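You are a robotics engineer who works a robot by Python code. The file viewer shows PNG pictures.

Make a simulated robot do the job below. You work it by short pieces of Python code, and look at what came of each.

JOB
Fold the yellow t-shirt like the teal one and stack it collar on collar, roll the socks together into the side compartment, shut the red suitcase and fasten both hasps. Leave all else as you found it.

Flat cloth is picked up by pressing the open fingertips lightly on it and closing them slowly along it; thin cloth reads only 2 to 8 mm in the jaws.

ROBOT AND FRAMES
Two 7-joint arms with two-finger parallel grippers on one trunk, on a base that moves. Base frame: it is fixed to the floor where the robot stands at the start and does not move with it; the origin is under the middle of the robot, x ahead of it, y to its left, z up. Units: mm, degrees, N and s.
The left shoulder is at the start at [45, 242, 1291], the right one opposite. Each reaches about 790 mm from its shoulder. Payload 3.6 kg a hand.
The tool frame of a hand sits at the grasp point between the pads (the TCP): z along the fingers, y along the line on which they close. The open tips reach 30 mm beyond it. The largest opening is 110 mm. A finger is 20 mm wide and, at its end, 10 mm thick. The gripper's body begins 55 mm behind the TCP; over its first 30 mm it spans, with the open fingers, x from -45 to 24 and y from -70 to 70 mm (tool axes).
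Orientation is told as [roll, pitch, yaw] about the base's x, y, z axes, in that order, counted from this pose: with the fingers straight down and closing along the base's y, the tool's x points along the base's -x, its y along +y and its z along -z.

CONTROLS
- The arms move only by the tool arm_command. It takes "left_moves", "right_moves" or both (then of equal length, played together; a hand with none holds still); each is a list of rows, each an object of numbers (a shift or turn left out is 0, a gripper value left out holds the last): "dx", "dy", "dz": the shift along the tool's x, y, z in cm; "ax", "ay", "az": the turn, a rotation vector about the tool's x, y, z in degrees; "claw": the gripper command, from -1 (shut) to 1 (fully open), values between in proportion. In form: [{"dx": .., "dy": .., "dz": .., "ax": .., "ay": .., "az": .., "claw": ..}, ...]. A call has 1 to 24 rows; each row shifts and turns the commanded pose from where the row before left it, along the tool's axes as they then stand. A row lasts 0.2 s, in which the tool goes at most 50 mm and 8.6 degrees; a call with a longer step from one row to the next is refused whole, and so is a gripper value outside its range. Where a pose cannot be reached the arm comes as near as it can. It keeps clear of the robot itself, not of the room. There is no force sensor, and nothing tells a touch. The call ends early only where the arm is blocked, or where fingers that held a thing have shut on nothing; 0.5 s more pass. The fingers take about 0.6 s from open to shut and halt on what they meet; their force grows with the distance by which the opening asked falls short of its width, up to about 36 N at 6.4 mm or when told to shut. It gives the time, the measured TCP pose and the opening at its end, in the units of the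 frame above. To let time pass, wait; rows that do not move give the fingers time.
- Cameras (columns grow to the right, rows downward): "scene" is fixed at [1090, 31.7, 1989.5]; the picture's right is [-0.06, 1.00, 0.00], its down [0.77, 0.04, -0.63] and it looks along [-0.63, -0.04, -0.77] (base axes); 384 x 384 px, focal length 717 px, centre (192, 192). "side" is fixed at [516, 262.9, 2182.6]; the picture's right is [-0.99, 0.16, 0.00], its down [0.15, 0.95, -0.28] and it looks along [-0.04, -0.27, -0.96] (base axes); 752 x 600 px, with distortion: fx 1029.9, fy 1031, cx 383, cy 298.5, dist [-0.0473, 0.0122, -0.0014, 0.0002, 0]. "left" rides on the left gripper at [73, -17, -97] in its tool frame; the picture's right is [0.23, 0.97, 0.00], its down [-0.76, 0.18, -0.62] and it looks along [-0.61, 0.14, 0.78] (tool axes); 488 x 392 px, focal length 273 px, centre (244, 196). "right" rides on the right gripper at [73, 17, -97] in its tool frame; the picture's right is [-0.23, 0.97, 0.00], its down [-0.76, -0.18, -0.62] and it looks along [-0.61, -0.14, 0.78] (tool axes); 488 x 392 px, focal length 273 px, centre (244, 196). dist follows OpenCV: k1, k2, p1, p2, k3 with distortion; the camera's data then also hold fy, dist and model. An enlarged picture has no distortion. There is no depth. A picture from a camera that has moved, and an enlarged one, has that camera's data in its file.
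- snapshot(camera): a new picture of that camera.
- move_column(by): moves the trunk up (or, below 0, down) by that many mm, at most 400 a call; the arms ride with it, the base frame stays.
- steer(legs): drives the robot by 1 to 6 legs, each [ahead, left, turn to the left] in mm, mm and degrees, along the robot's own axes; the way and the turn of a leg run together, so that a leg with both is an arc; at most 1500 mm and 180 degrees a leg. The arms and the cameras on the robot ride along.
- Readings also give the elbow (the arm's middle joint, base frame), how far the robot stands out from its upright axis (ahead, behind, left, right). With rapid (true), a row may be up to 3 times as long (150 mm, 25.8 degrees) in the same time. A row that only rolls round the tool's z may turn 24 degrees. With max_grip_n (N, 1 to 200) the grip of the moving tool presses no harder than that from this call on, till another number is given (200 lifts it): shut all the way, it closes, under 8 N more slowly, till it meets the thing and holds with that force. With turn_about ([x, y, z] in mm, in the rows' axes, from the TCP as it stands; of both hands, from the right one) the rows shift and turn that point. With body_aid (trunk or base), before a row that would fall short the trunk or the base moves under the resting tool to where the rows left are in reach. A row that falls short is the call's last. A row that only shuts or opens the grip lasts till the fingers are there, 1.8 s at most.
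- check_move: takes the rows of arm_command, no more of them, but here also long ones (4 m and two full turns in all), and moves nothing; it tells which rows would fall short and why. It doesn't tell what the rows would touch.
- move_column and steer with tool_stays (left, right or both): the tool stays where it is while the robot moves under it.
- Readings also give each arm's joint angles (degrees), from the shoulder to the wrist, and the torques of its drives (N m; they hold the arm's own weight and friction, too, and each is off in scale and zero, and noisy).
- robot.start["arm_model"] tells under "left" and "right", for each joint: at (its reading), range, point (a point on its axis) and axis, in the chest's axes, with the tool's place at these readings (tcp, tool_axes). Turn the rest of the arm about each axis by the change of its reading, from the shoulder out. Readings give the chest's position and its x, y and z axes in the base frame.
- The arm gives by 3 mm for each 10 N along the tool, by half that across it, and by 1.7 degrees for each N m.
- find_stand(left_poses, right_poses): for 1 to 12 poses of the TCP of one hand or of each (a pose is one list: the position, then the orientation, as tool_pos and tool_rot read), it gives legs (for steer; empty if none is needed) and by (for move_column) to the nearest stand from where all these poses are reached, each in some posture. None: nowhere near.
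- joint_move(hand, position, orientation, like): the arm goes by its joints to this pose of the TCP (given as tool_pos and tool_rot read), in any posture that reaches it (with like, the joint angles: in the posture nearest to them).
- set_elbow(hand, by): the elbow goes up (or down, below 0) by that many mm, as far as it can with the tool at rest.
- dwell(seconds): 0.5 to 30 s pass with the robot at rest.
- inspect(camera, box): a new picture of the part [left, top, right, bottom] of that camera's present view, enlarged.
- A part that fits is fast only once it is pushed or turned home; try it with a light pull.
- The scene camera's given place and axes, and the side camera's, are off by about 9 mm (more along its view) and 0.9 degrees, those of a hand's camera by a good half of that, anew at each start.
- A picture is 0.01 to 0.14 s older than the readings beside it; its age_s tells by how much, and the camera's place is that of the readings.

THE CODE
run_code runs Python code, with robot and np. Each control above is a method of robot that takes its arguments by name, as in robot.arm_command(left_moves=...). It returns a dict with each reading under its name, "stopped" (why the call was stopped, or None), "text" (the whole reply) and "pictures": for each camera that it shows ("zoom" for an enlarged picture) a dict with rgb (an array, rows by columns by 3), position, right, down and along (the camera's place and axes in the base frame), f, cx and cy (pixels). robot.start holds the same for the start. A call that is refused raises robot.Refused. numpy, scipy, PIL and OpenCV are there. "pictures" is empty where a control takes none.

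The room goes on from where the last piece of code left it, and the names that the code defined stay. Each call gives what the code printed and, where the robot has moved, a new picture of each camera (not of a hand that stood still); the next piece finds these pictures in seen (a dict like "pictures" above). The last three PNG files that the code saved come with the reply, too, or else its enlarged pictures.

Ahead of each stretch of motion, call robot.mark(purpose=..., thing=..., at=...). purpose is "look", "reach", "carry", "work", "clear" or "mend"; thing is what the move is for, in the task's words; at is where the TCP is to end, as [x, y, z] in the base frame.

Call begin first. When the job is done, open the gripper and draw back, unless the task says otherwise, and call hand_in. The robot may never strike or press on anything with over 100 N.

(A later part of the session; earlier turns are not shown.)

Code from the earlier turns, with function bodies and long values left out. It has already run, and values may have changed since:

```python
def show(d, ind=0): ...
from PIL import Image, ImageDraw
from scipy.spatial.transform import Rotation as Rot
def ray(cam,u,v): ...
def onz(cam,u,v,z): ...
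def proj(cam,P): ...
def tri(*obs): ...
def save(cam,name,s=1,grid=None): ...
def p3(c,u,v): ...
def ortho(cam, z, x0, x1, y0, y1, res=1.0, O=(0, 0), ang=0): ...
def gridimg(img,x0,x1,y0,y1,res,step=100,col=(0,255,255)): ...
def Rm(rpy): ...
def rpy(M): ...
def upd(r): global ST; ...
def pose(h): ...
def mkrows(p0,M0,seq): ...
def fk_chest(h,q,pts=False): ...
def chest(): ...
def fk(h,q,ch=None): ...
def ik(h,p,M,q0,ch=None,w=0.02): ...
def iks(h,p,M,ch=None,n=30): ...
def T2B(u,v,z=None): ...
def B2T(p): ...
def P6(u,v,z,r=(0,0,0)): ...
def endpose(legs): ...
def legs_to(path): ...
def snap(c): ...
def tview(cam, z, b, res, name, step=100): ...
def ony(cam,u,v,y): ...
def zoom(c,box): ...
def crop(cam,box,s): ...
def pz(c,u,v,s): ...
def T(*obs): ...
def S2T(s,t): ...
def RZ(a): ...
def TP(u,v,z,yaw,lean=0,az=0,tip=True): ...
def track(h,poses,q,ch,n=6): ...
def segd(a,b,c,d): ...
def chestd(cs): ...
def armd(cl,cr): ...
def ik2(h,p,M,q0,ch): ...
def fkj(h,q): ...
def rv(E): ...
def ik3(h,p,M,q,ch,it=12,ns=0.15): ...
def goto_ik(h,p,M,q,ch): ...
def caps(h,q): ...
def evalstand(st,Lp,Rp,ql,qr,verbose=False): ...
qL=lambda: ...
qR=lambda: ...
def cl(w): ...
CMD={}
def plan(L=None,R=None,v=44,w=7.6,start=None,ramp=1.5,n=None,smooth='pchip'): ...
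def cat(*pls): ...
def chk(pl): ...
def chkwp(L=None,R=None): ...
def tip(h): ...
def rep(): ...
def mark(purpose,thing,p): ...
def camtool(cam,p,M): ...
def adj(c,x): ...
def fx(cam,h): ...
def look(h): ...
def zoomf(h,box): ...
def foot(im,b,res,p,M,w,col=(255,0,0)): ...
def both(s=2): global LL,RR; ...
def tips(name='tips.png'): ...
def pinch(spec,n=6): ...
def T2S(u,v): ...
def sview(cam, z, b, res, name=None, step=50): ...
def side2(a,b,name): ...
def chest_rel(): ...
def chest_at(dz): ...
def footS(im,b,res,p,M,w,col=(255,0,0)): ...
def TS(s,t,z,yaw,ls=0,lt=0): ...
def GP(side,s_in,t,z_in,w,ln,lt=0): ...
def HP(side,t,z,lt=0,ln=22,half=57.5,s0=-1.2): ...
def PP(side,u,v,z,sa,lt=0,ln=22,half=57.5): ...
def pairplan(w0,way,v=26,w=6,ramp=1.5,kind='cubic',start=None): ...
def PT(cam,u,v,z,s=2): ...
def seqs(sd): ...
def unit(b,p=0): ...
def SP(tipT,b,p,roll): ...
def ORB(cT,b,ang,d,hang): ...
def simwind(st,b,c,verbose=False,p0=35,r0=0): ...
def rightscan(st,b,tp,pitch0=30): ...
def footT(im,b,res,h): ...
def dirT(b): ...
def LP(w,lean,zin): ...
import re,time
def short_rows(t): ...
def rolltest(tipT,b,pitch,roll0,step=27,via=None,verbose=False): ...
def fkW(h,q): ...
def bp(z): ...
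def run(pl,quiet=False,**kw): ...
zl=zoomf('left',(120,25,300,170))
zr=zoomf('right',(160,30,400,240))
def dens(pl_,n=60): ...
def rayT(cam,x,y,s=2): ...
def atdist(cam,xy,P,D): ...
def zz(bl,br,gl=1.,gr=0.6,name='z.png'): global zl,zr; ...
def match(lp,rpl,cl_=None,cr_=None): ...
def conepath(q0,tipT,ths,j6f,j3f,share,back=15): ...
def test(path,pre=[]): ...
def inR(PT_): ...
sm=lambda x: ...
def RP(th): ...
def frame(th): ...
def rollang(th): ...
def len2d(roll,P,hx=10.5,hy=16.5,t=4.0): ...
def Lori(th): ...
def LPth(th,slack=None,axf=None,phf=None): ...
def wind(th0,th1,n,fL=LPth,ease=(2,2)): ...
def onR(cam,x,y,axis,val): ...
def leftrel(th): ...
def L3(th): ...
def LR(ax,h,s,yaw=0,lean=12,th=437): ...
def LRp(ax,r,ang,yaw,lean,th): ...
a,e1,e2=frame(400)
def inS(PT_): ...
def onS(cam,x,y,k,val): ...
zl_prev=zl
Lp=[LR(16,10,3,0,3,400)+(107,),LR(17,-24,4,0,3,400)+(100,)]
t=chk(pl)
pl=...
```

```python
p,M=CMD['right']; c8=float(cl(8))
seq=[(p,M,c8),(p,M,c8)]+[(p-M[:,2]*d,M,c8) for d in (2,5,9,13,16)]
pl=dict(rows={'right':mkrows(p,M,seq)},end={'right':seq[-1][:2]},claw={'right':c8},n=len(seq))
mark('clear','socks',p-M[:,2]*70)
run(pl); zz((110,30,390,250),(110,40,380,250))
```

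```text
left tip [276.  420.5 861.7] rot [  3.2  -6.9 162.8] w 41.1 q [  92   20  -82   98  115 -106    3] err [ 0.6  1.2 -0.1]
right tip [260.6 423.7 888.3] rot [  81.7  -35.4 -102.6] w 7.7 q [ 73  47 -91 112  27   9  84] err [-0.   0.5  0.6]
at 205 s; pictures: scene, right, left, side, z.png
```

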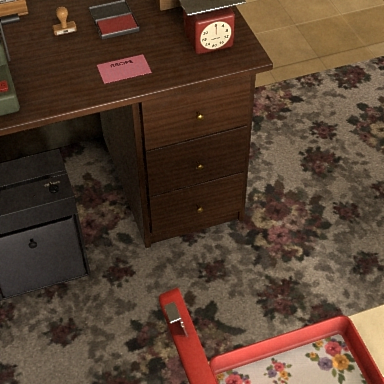

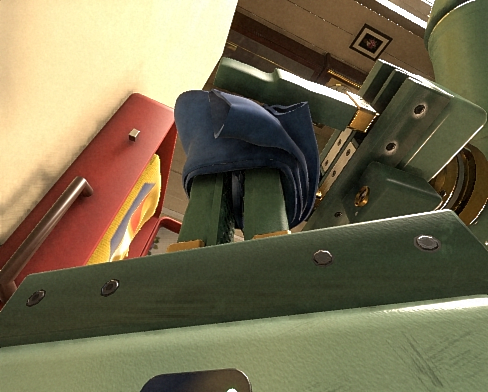

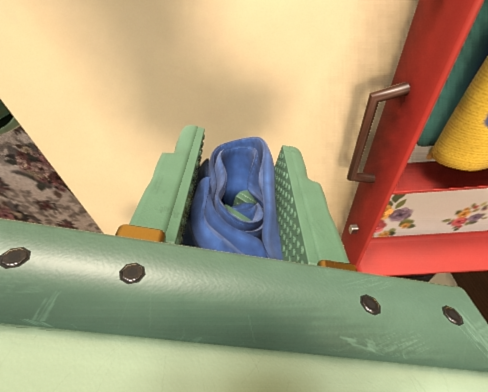

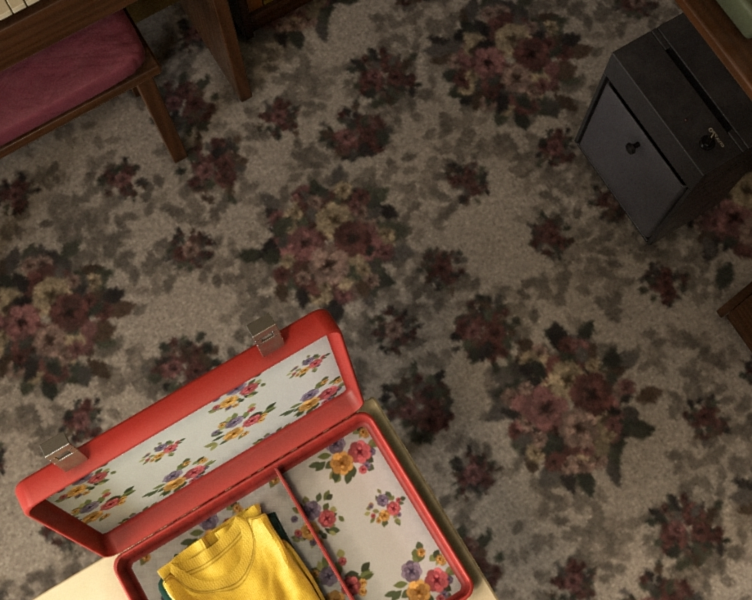

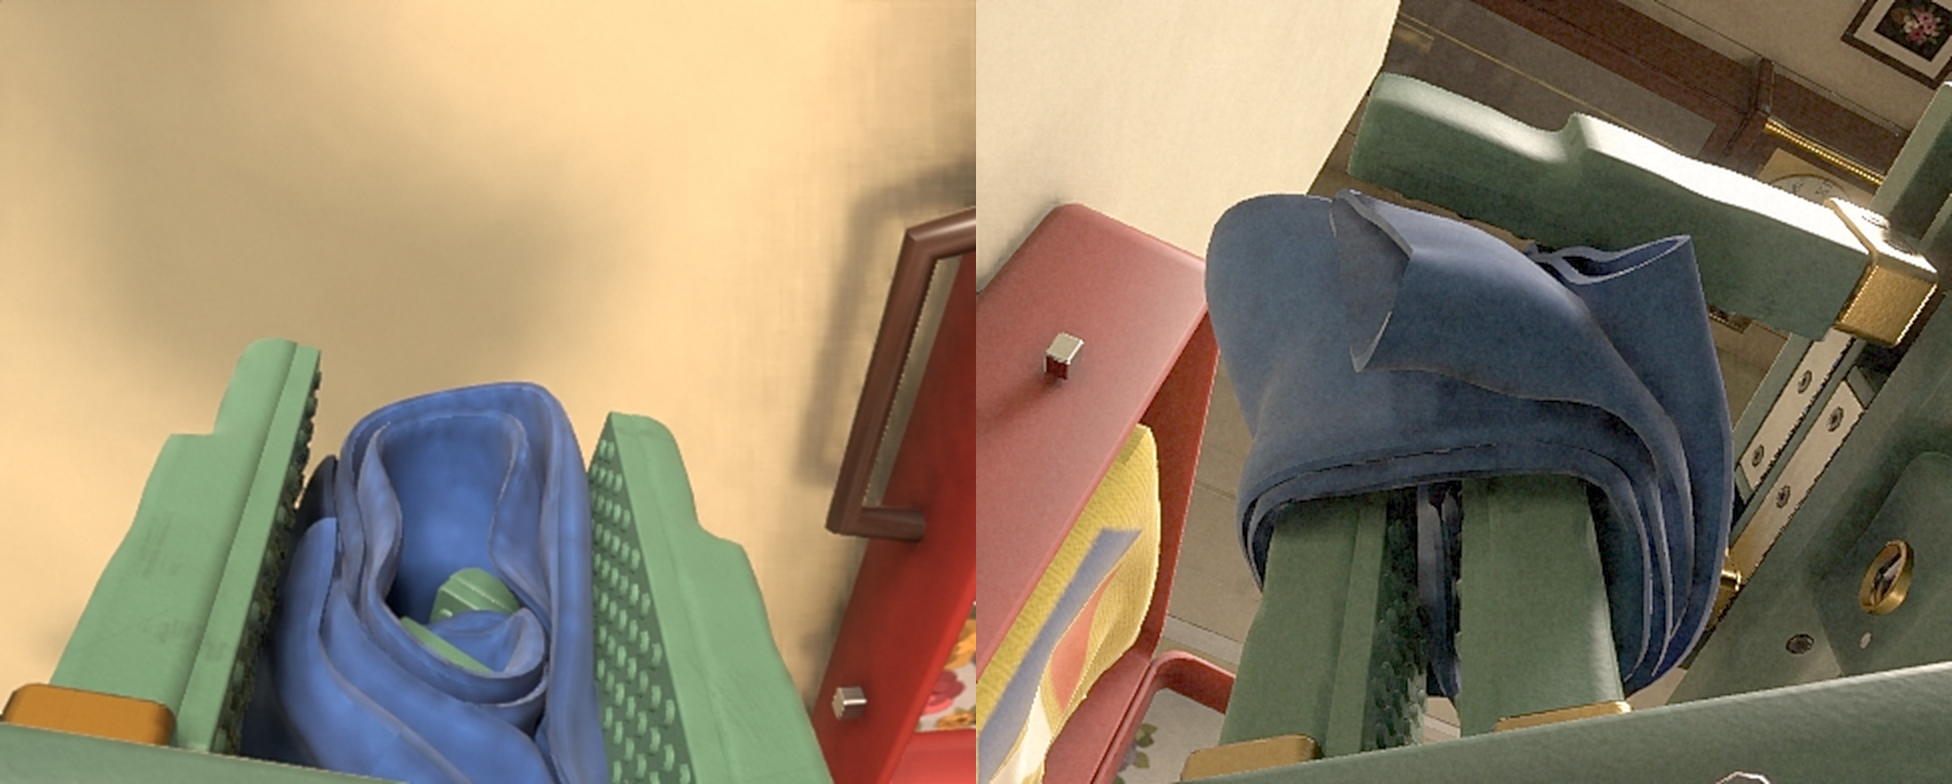

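```python
r=robot.snapshot(camera='left'); upd(r); rep(); print(r['text'][:600])
zz((110,30,390,250),(110,40,380,250))
```

```text
left tip [276.  420.5 861.7] rot [  3.2  -6.9 162.8] w 41.1 q [  92   20  -82   98  115 -106    3] err [ 0.6  1.2 -0.1]
right tip [260.6 423.7 888.3] rot [  81.7  -35.4 -102.6] w 7.7 q [ 73  47 -91 112  27   9  84] err [-0.   0.5  0.6]
taken
at 207 s; pictures: z.png
```

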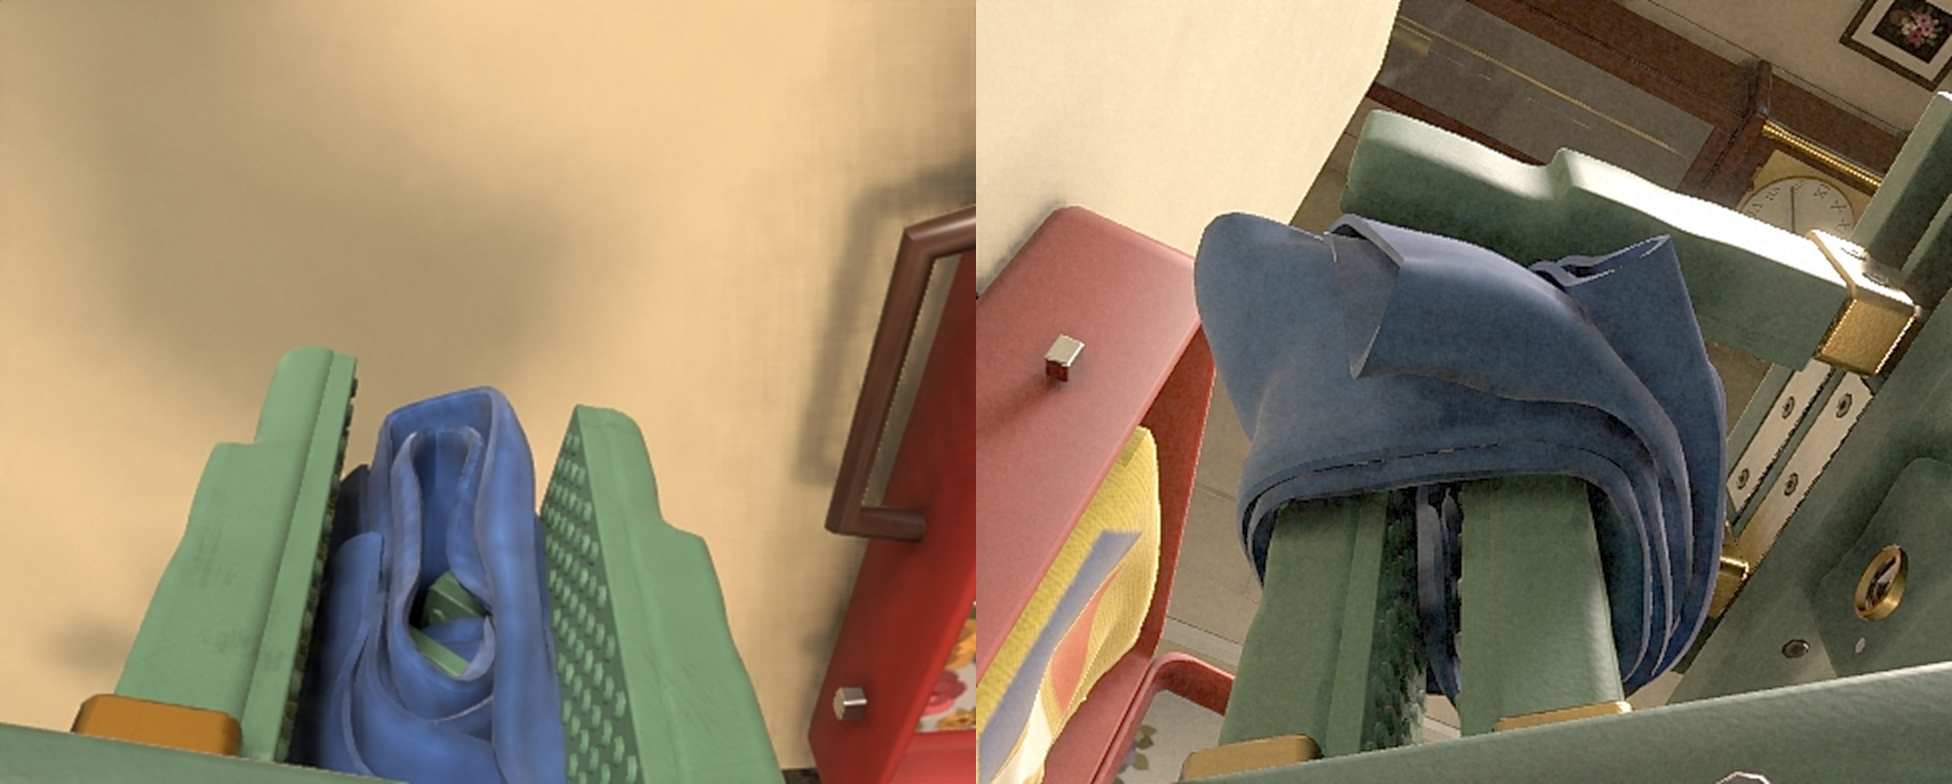

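```python
p,M=CMD['left']; pe=LR(17-16.5,-23,1.5,0,3,400)[0]
c=lambda w: float(cl(w))
seq=[(p,M,c(58)),(p,M,c(62)),(p+(pe-p)*.4,M,c(62)),(p+(pe-p)*.85,M,c(62)),(pe,M,c(56)),(pe,M,c(46))]
rows=mkrows(p,M,seq)+[dict(claw=-1.)]
pl=dict(rows={'left':rows},end={'left':(pe,M)},claw={'left':-1.},n=len(rows))
mark('mend','socks',pe)
run(pl,max_grip_n=8); zz((110,30,390,250),(110,40,380,250))
```

```text
left tip [260.6 423.2 864.8] rot [  3.3  -6.7 162.9] w 43.9 q [  93   18  -83   97  115 -106    5] err [ 1.4 -1.2  0.1]
right tip [260.7 427.2 887.6] rot [  81.8  -35.2 -102.3] w 7.0 q [ 73  47 -91 112  27   9  84] err [-1.2  3.6 -0.1]
at 210 s; pictures: scene, left, side, z.png
```

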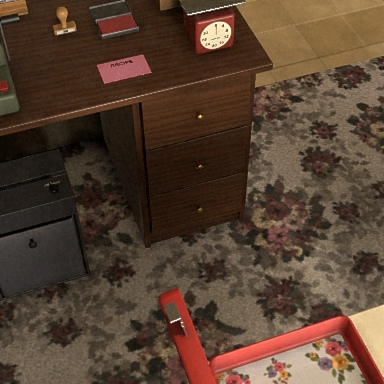

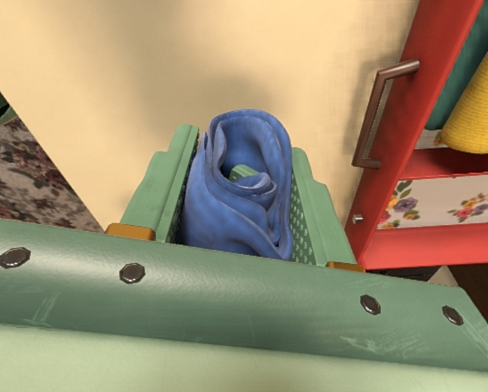

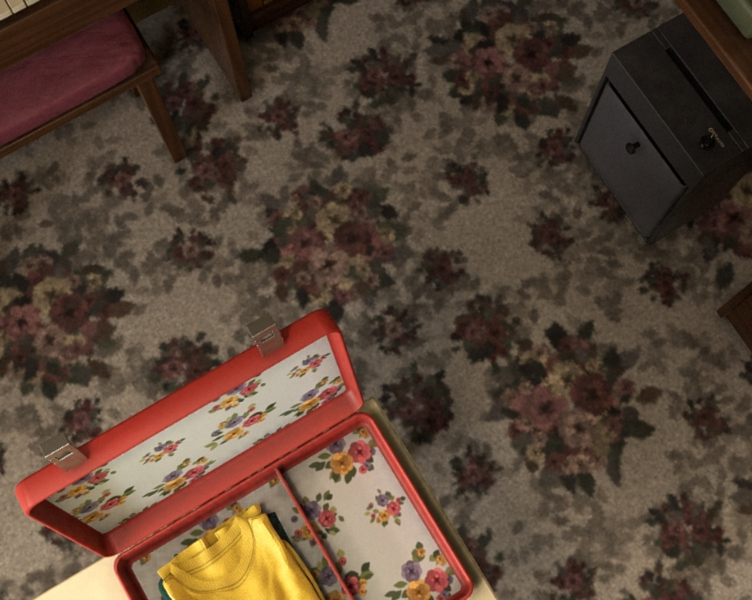

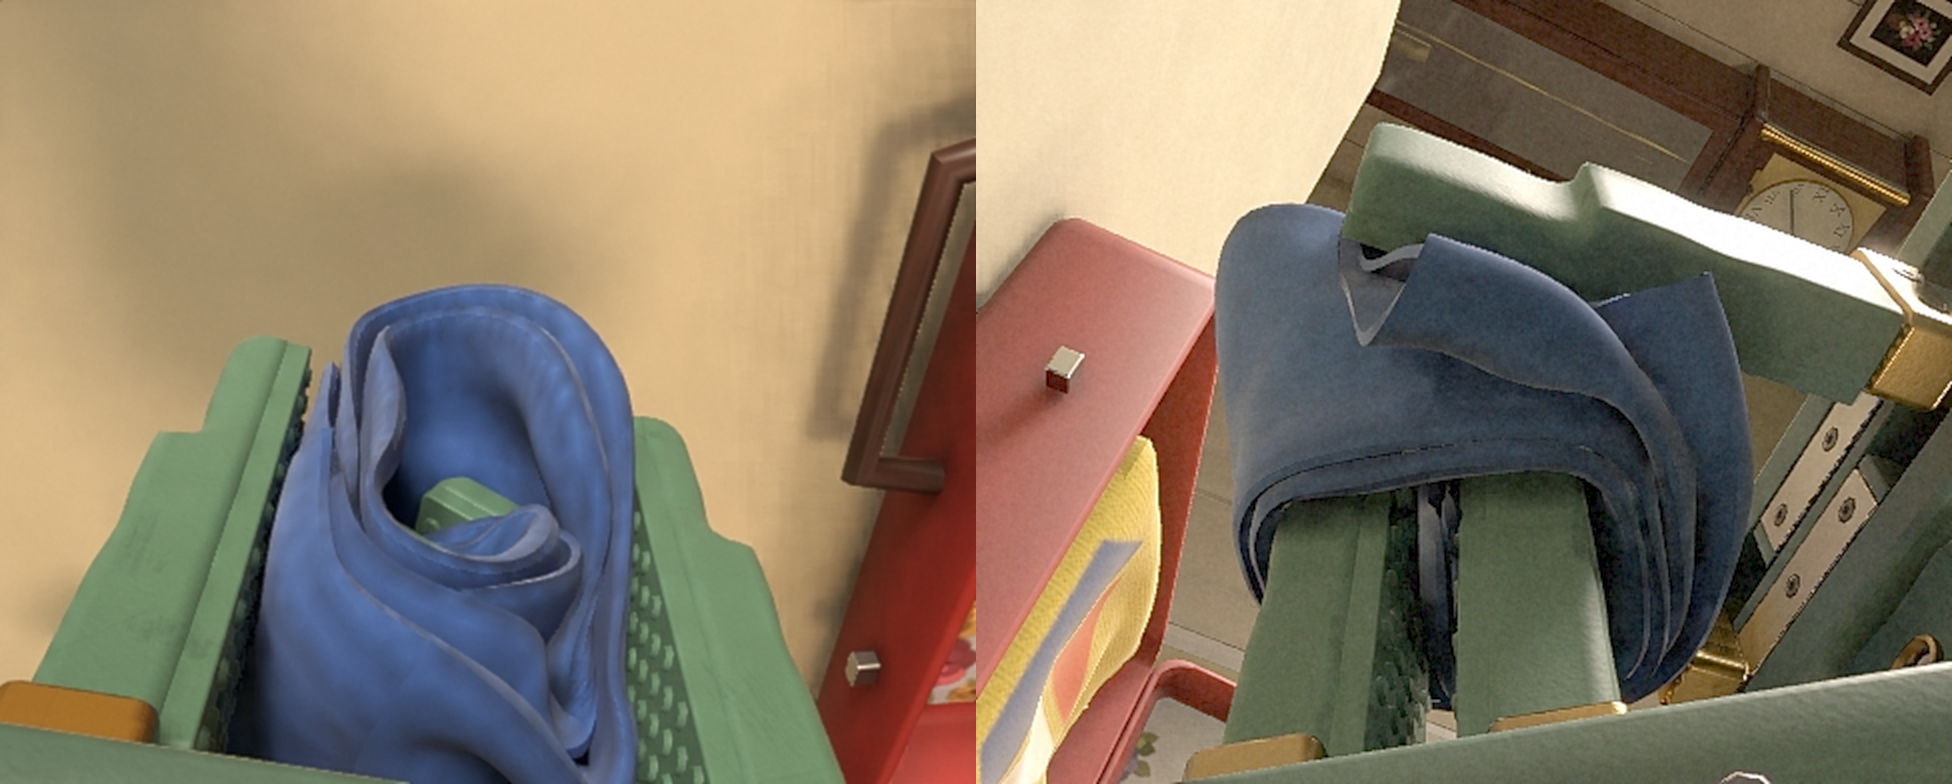

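```python
p,M=CMD['left']; pe=p-6*e2
rows=mkrows(p,M,[(p-3*e2,M,-1.),(pe,M,-1.)])
pl=dict(rows={'left':rows},end={'left':(pe,M)},claw={'left':-1.},n=len(rows))
run(pl); zz((110,30,390,250),(110,40,380,250))
```

```text
left tip [259.1 419.6 864.6] rot [  3.4  -6.6 163. ] w 42.5 q [  93   17  -83   96  115 -106    4] err [ 0.8  1.  -0.1]
right tip [259.6 424.1 887.9] rot [  81.7  -35.2 -102.7] w 7.0 q [ 73  47 -91 112  28   9  84] err [-1.1  0.5  0.2]
at 214 s; pictures: scene, left, side, z.png
```

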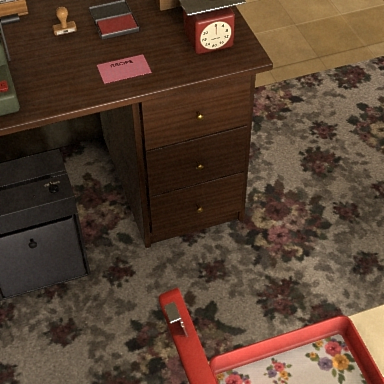

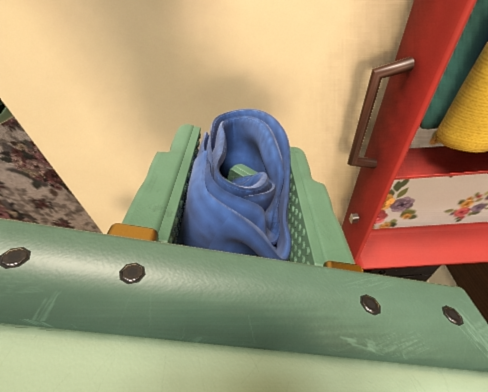

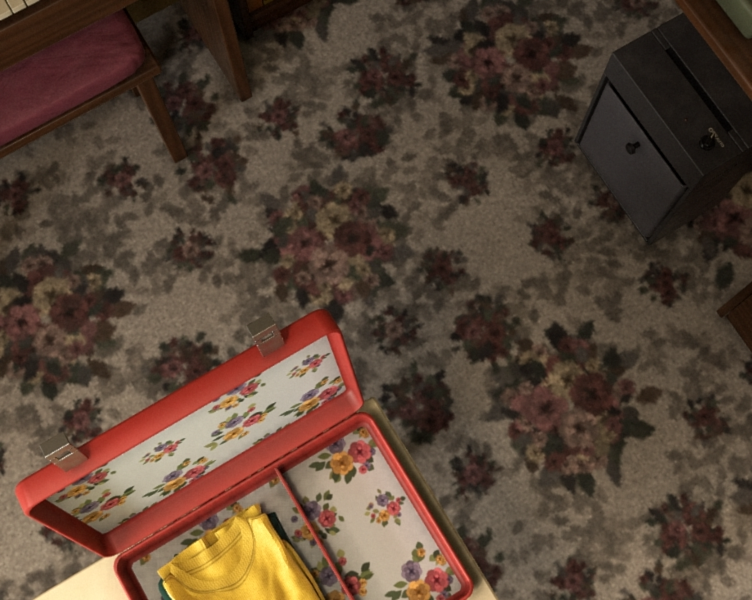

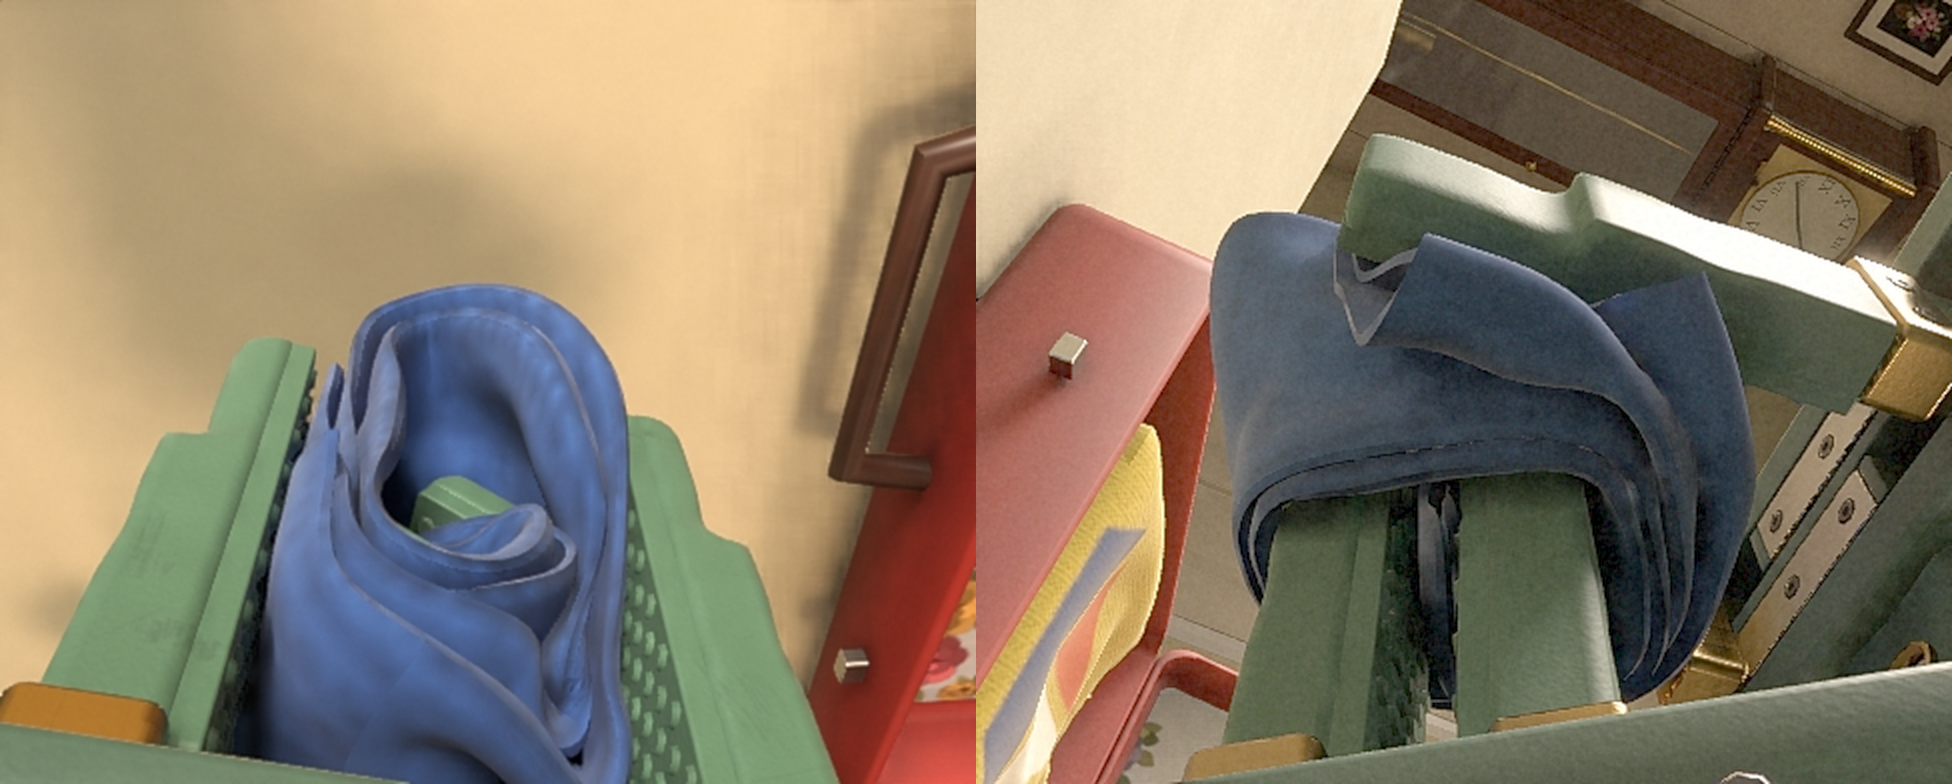

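```python
p,M=CMD['right']
seq=[(p-M[:,2]*d,M,None) for d in (2,5,8,11,14,17)]
pl=dict(rows={'right':mkrows(p,M,seq)},end={'right':seq[-1][:2]},claw={},n=len(seq))
mark('clear','socks',p-M[:,2]*65)
run(pl); zz((110,30,390,250),(110,40,380,250))
```

```text
left tip [259.2 420.4 864.8] rot [  3.2  -6.7 162.8] w 31.3 q [  93   17  -83   96  115 -106    4] err [0.7 1.7 0.1]
right tip [244.1 429.  890.3] rot [  81.7  -35.5 -102.7] w 7.5 q [ 74  50 -92 114  27  11  84] err [-0.5  0.6  0.7]
at 216 s; pictures: scene, right, left, side, z.png
```

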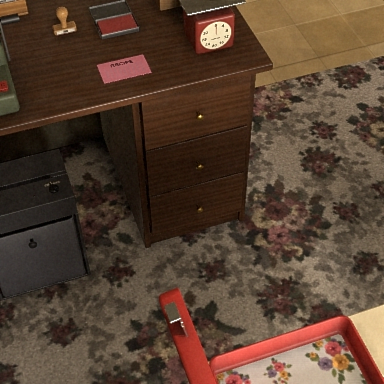

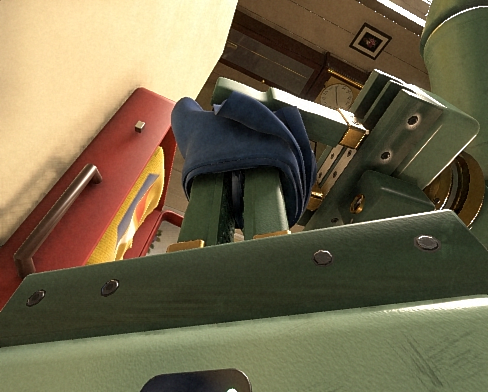

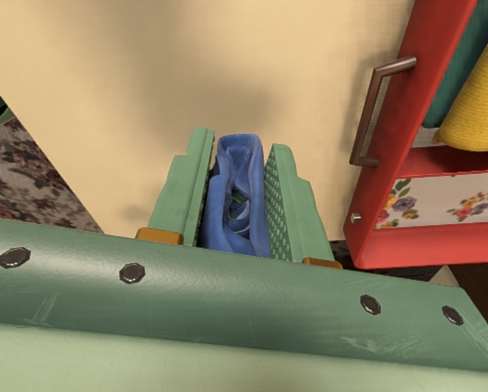

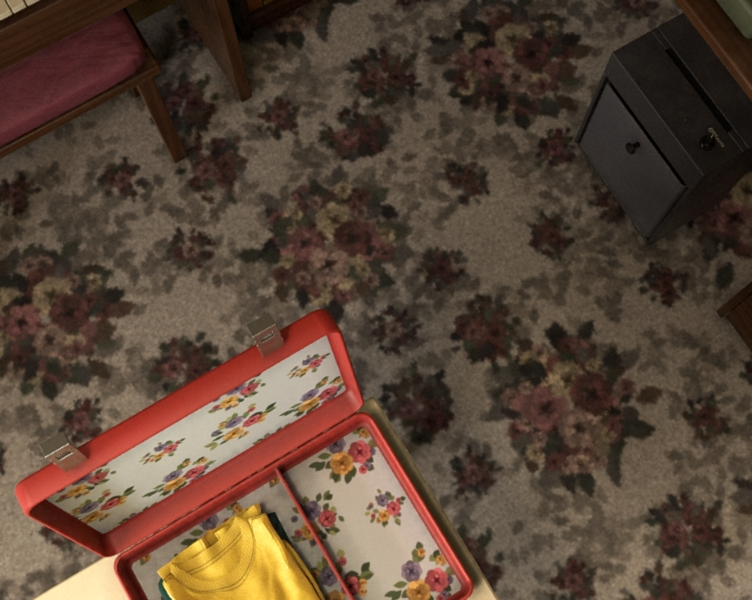

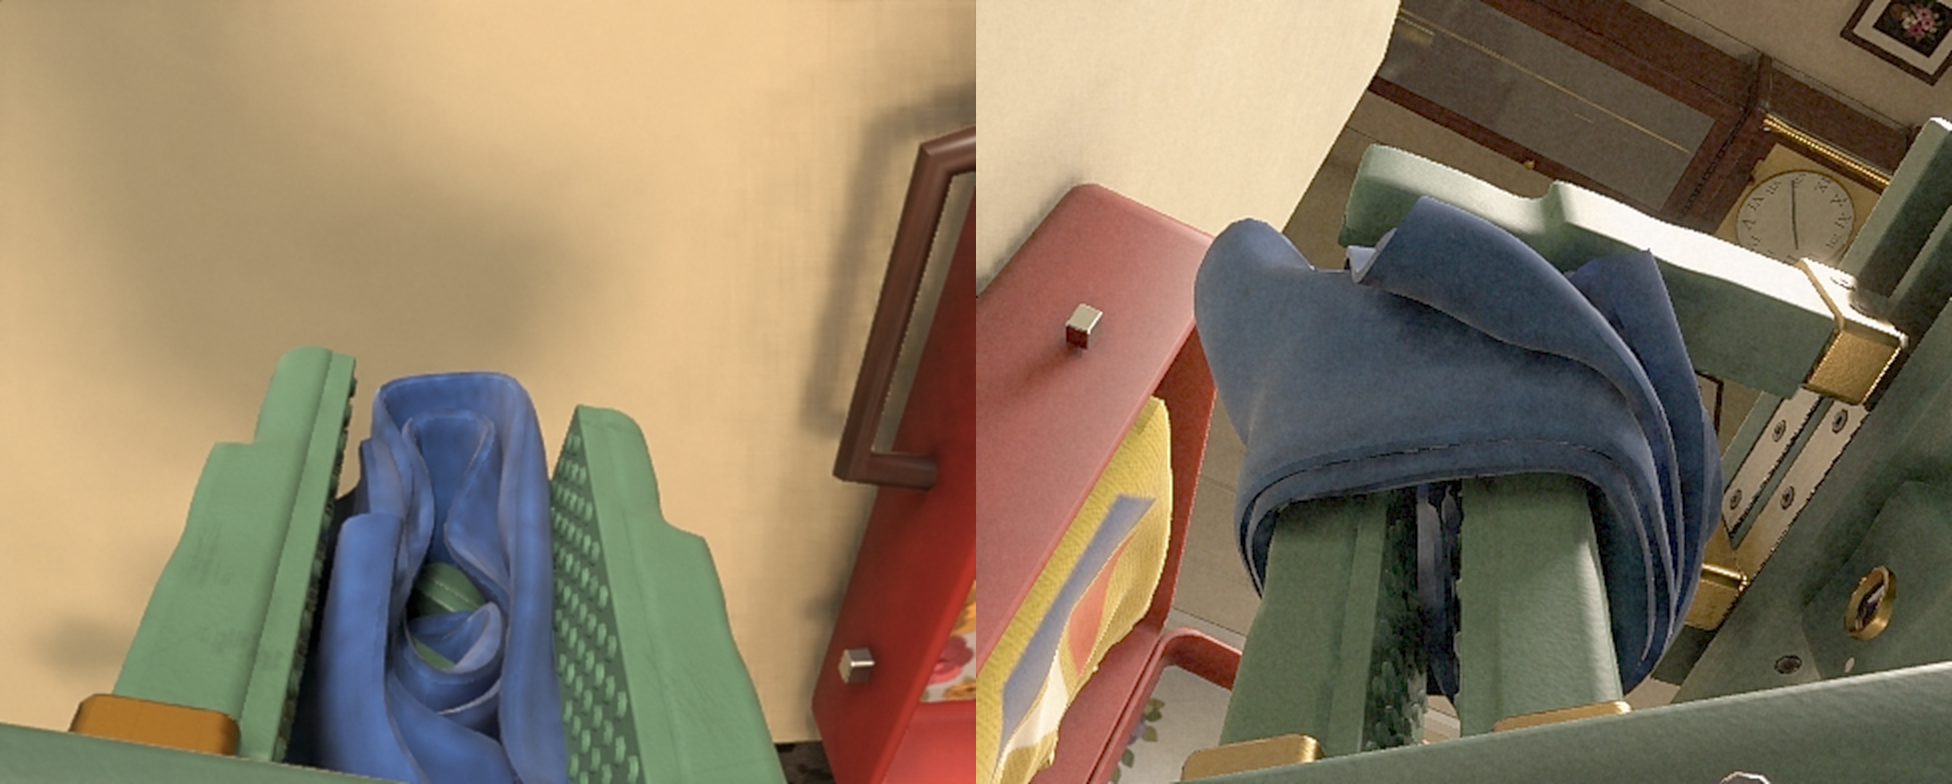

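```python
time.sleep(1.5)
r=upd(robot.dwell(seconds=0.5)); rep()
zz((150,80,330,260),(140,60,350,250))
```

```text
left tip [258.7 419.8 864.8] rot [  3.   -6.6 162.9] w 16.2 q [  93   17  -83   95  116 -107    4] err [0.4 0.8 0.2]
right tip [243.2 429.1 890.1] rot [  81.8  -35.5 -102.7] w 7.7 q [ 74  50 -92 114  27  11  84] err [-1.3  0.3  0.5]
at 217 s; pictures: scene, left, side, z.png
```

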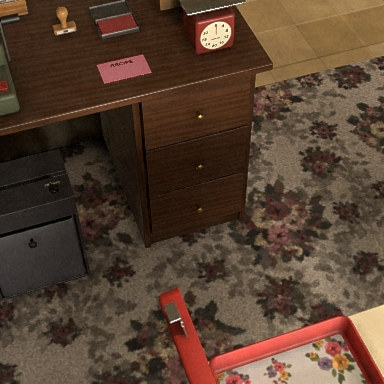

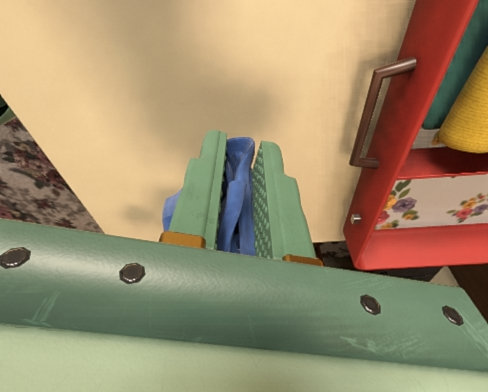

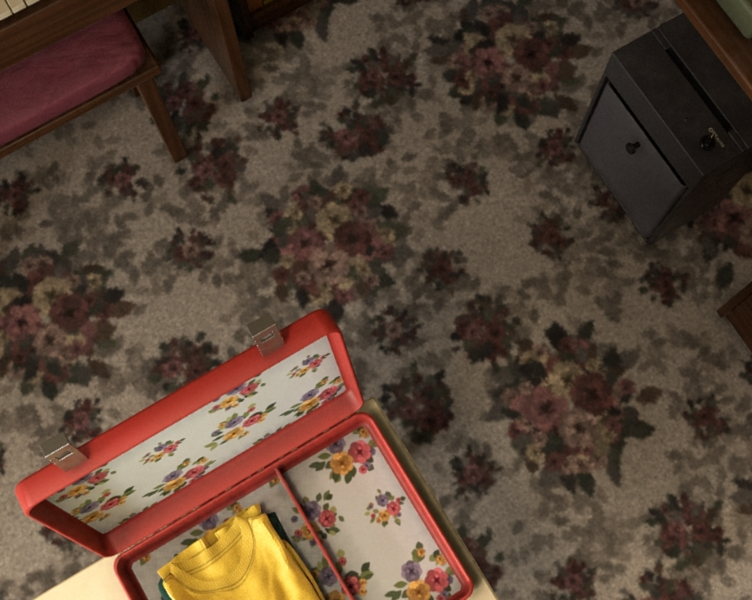

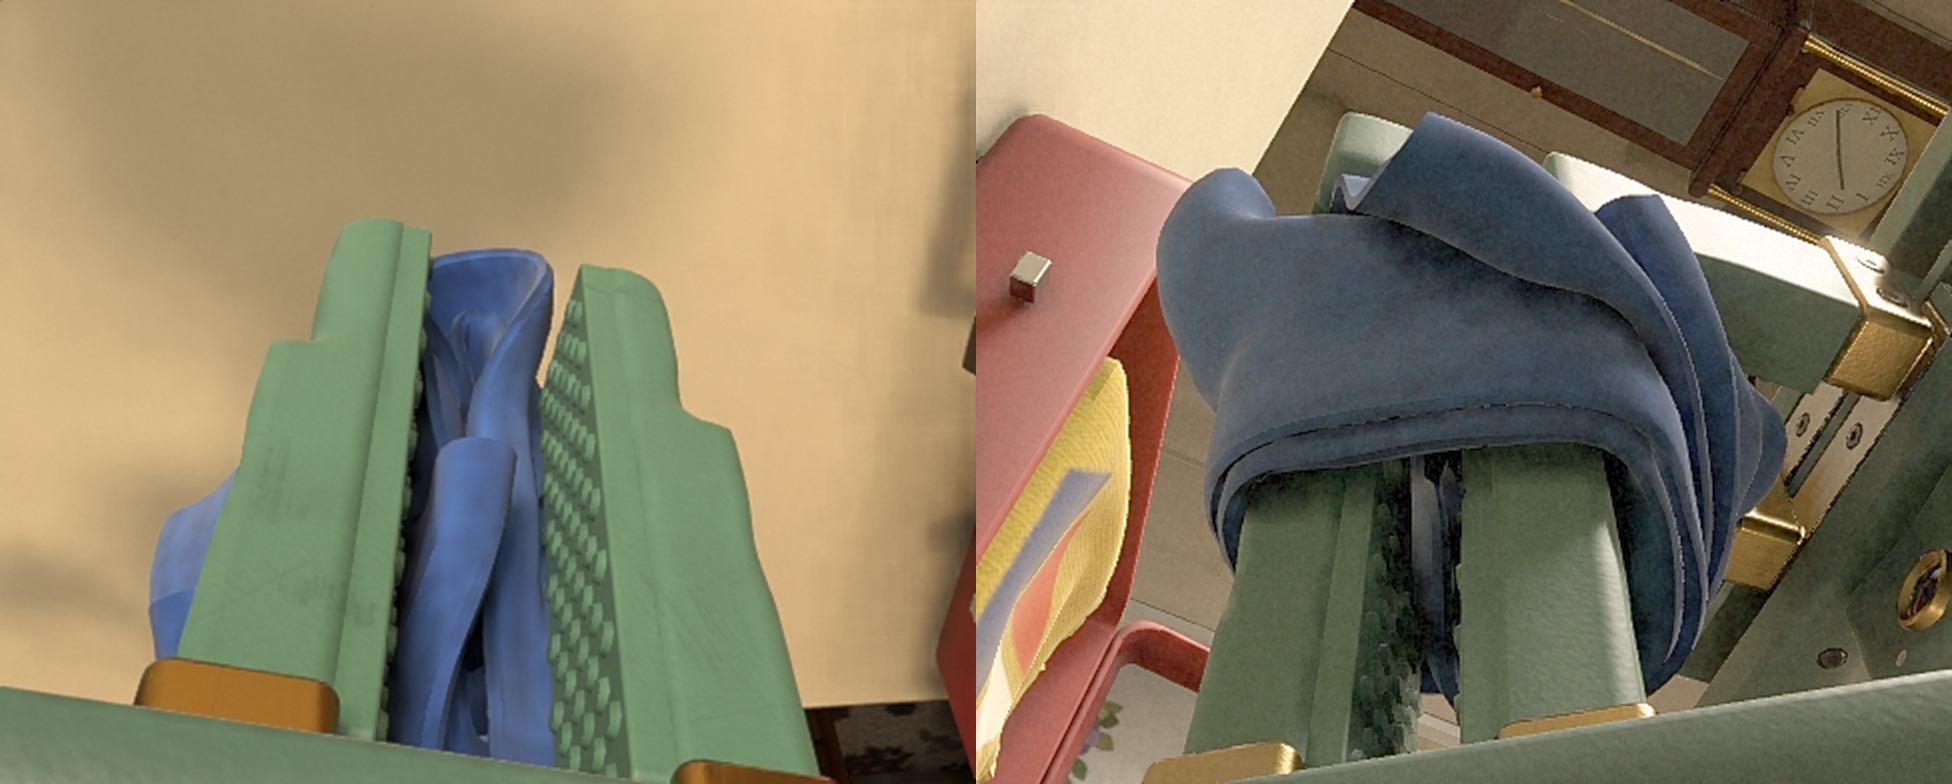

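```python
r=upd(robot.arm_command(left_moves=[dict(claw=-1.)],max_grip_n=200)); print(r['stopped']); rep()
zz((150,80,330,260),(140,60,350,250))
```

```text
None
left tip [258.8 419.7 865. ] rot [  3.   -6.6 162.4] w 7.0 q [  93   17  -83   95  116 -107    4] err [0.6 0.7 0.4]
right tip [243.  429.  890.2] rot [  81.8  -35.5 -102.7] w 7.5 q [ 74  50 -92 114  27  11  84] err [-1.5  0.2  0.6]
at 218 s; pictures: scene, left, side, z.png
```

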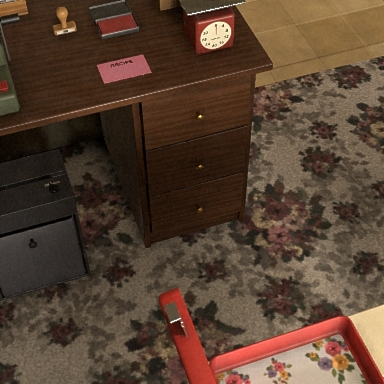

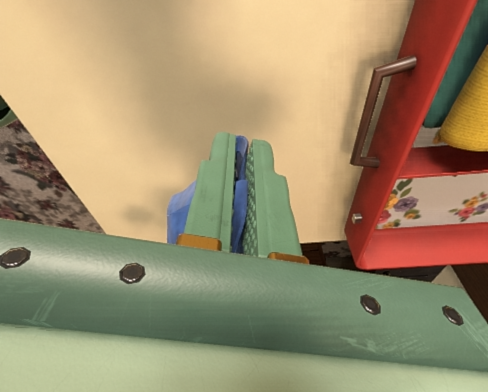

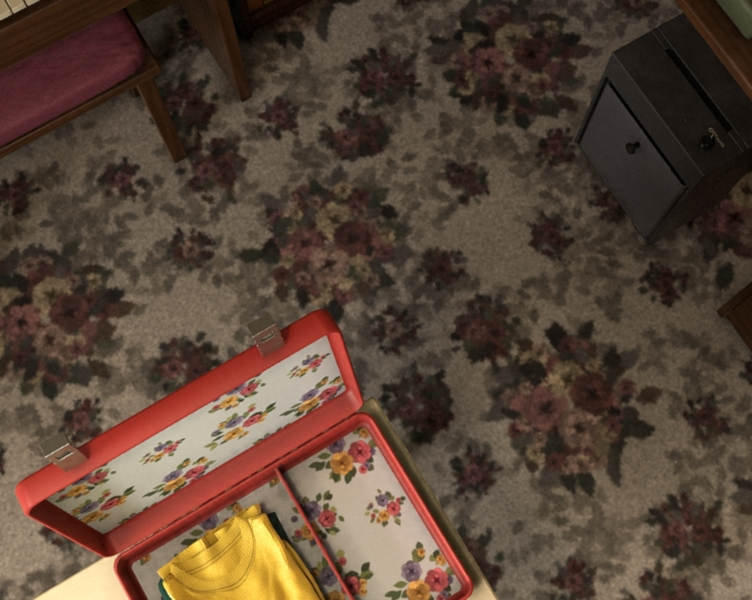

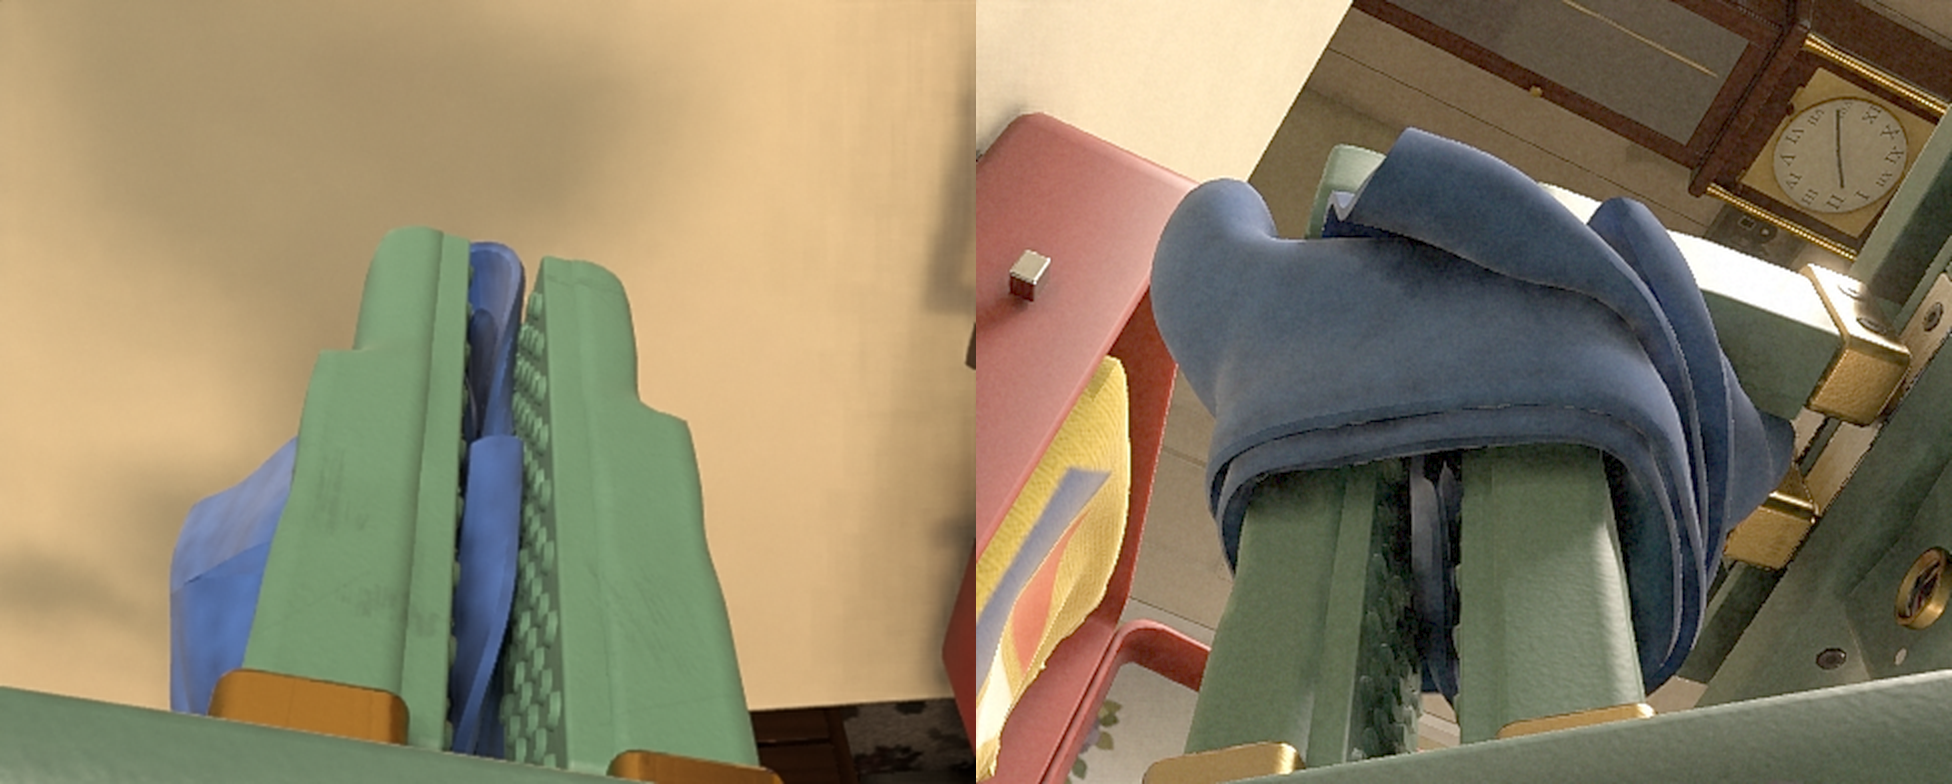

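```python
p,M=CMD['right']
RZl=lambda d: Rot.from_euler('z',d,degrees=True).as_matrix()
seq=[(p-M[:,2]*d,M@RZl(-r_),None) for d,r_ in ((0,6),(0.5,13),(2,20),(5,25),(8.5,27),(12,27))]
pl=dict(rows={'right':mkrows(p,M,seq)},end={'right':seq[-1][:2]},claw={},n=len(seq))
run(pl); zz((150,80,330,260),(140,60,350,250))
```

```text
left tip [257.9 420.2 865.1] rot [  3.   -6.6 162.4] w 6.6 q [  93   17  -83   95  116 -107    4] err [-0.5  0.8  0.5]
right tip [233.3 432.4 891.7] rot [ 75.9 -61.8 -94.9] w 7.7 q [ 71  52 -89 114  14  11  68] err [0.1 0.6 0.7]
at 219 s; pictures: scene, right, side, z.png
```

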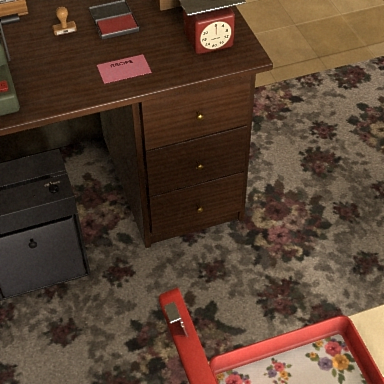

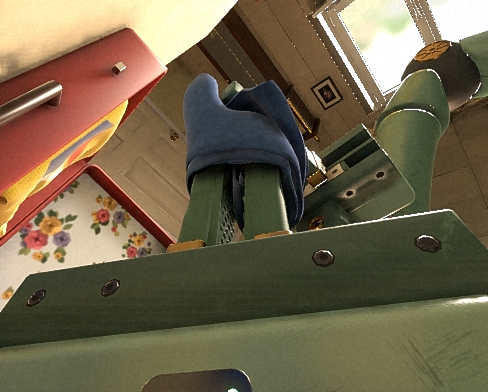

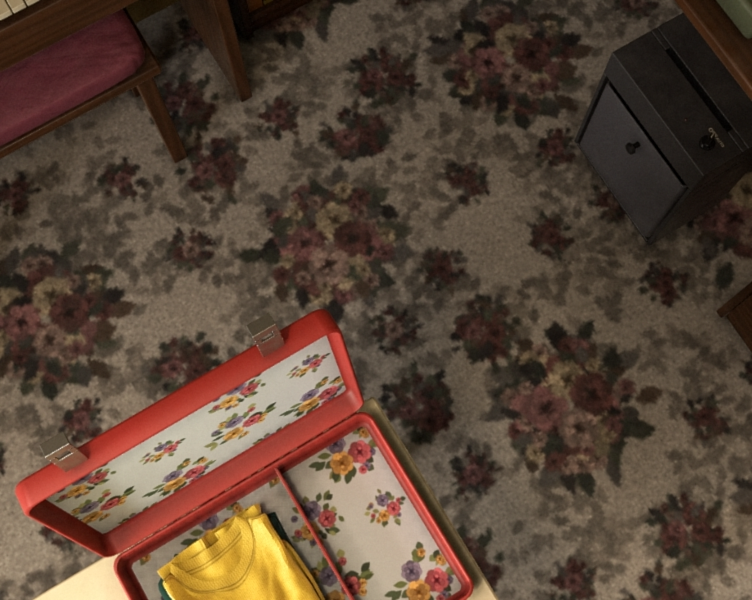

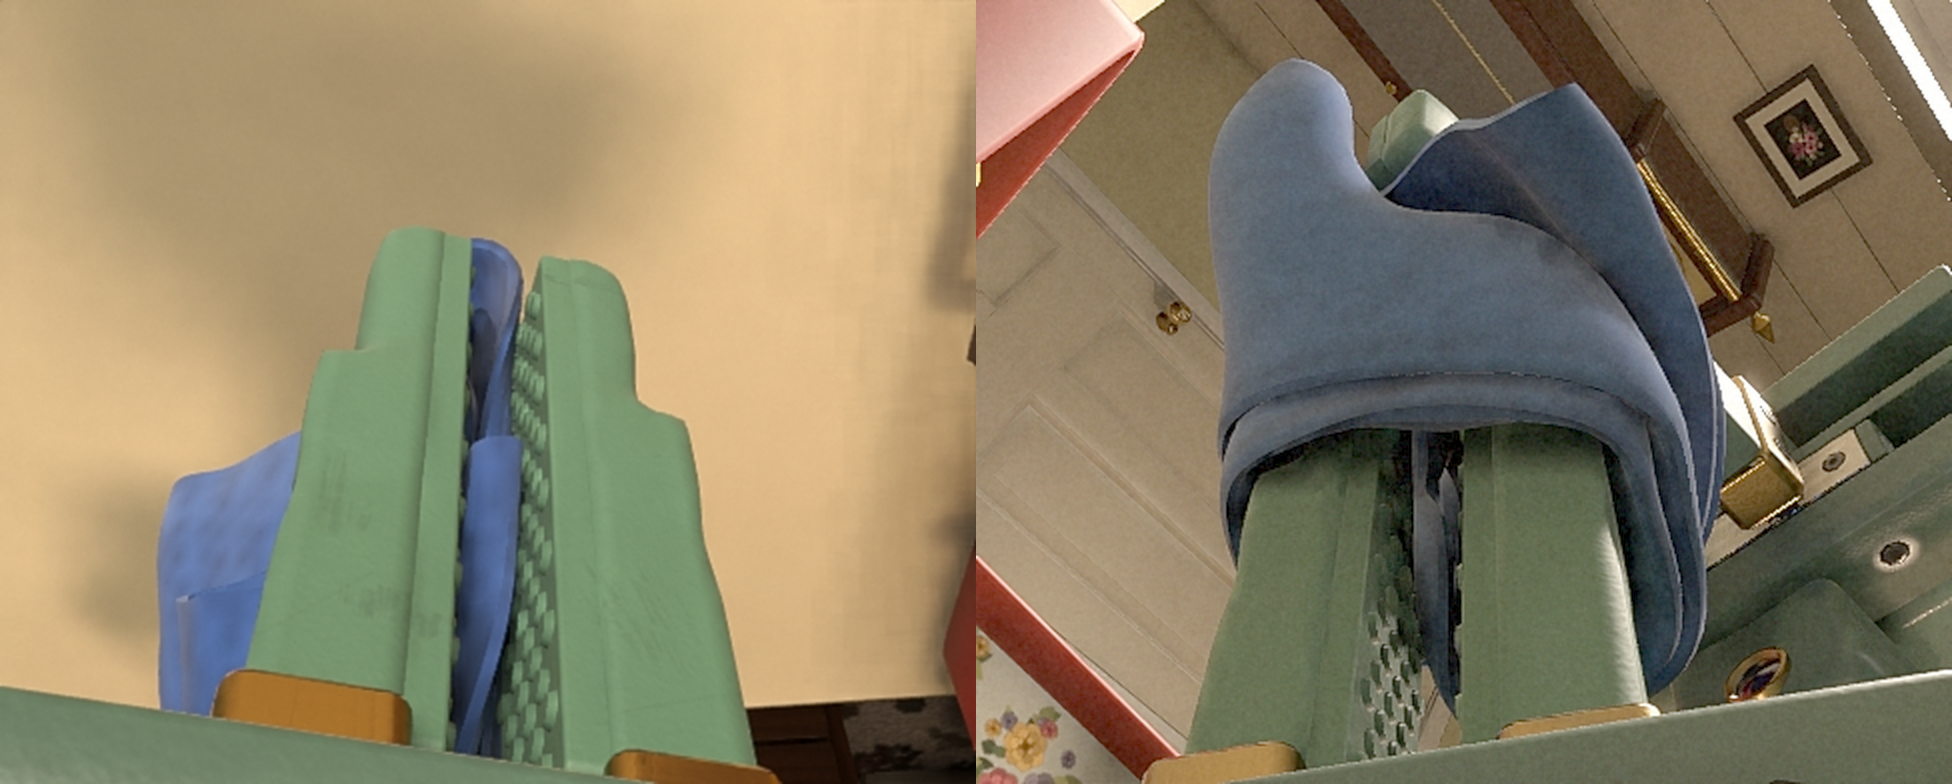

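```python
for nm,xy in (('inner layer, near face',(480,430)),('outer layer, near face',(480,376))): print(nm,onR(zr,*xy,0,11),onR(zr,*xy,0,14))
print('toe: lowest',onR(zr,478,705,1,0),' corner',onR(zr,466,472,1,0), onR(zr,440,435,1,-3))
print('upper side inner edge',onR(zr,690,680,1,19),onR(zr,700,620,1,20),onR(zr,675,500,1,19))
z2=zoomf('right',(200,140,310,240)); im=Image.fromarray(z2['rgb']).resize((976,784),Image.LANCZOS); Image.fromarray((255*(np.asarray(im)/255.)**0.5).astype(np.uint8)).save('z2.png')
```

```text
inner layer, near face [ 11.    2.8 -27.5] [ 14.    3.6 -32.4]
outer layer, near face [ 11.    2.8 -16.1] [ 14.    3.5 -21.6]
toe: lowest [ -1.4   0.  -55. ]  corner [  5.5   0.  -26.5] [  6.2  -3.  -19.1]
upper side inner edge [ 20.8  19.  -77.7] [ 28.5  20.  -80.8] [ 48.9  19.  -96.7]
at 220 s; pictures: z2.png
```

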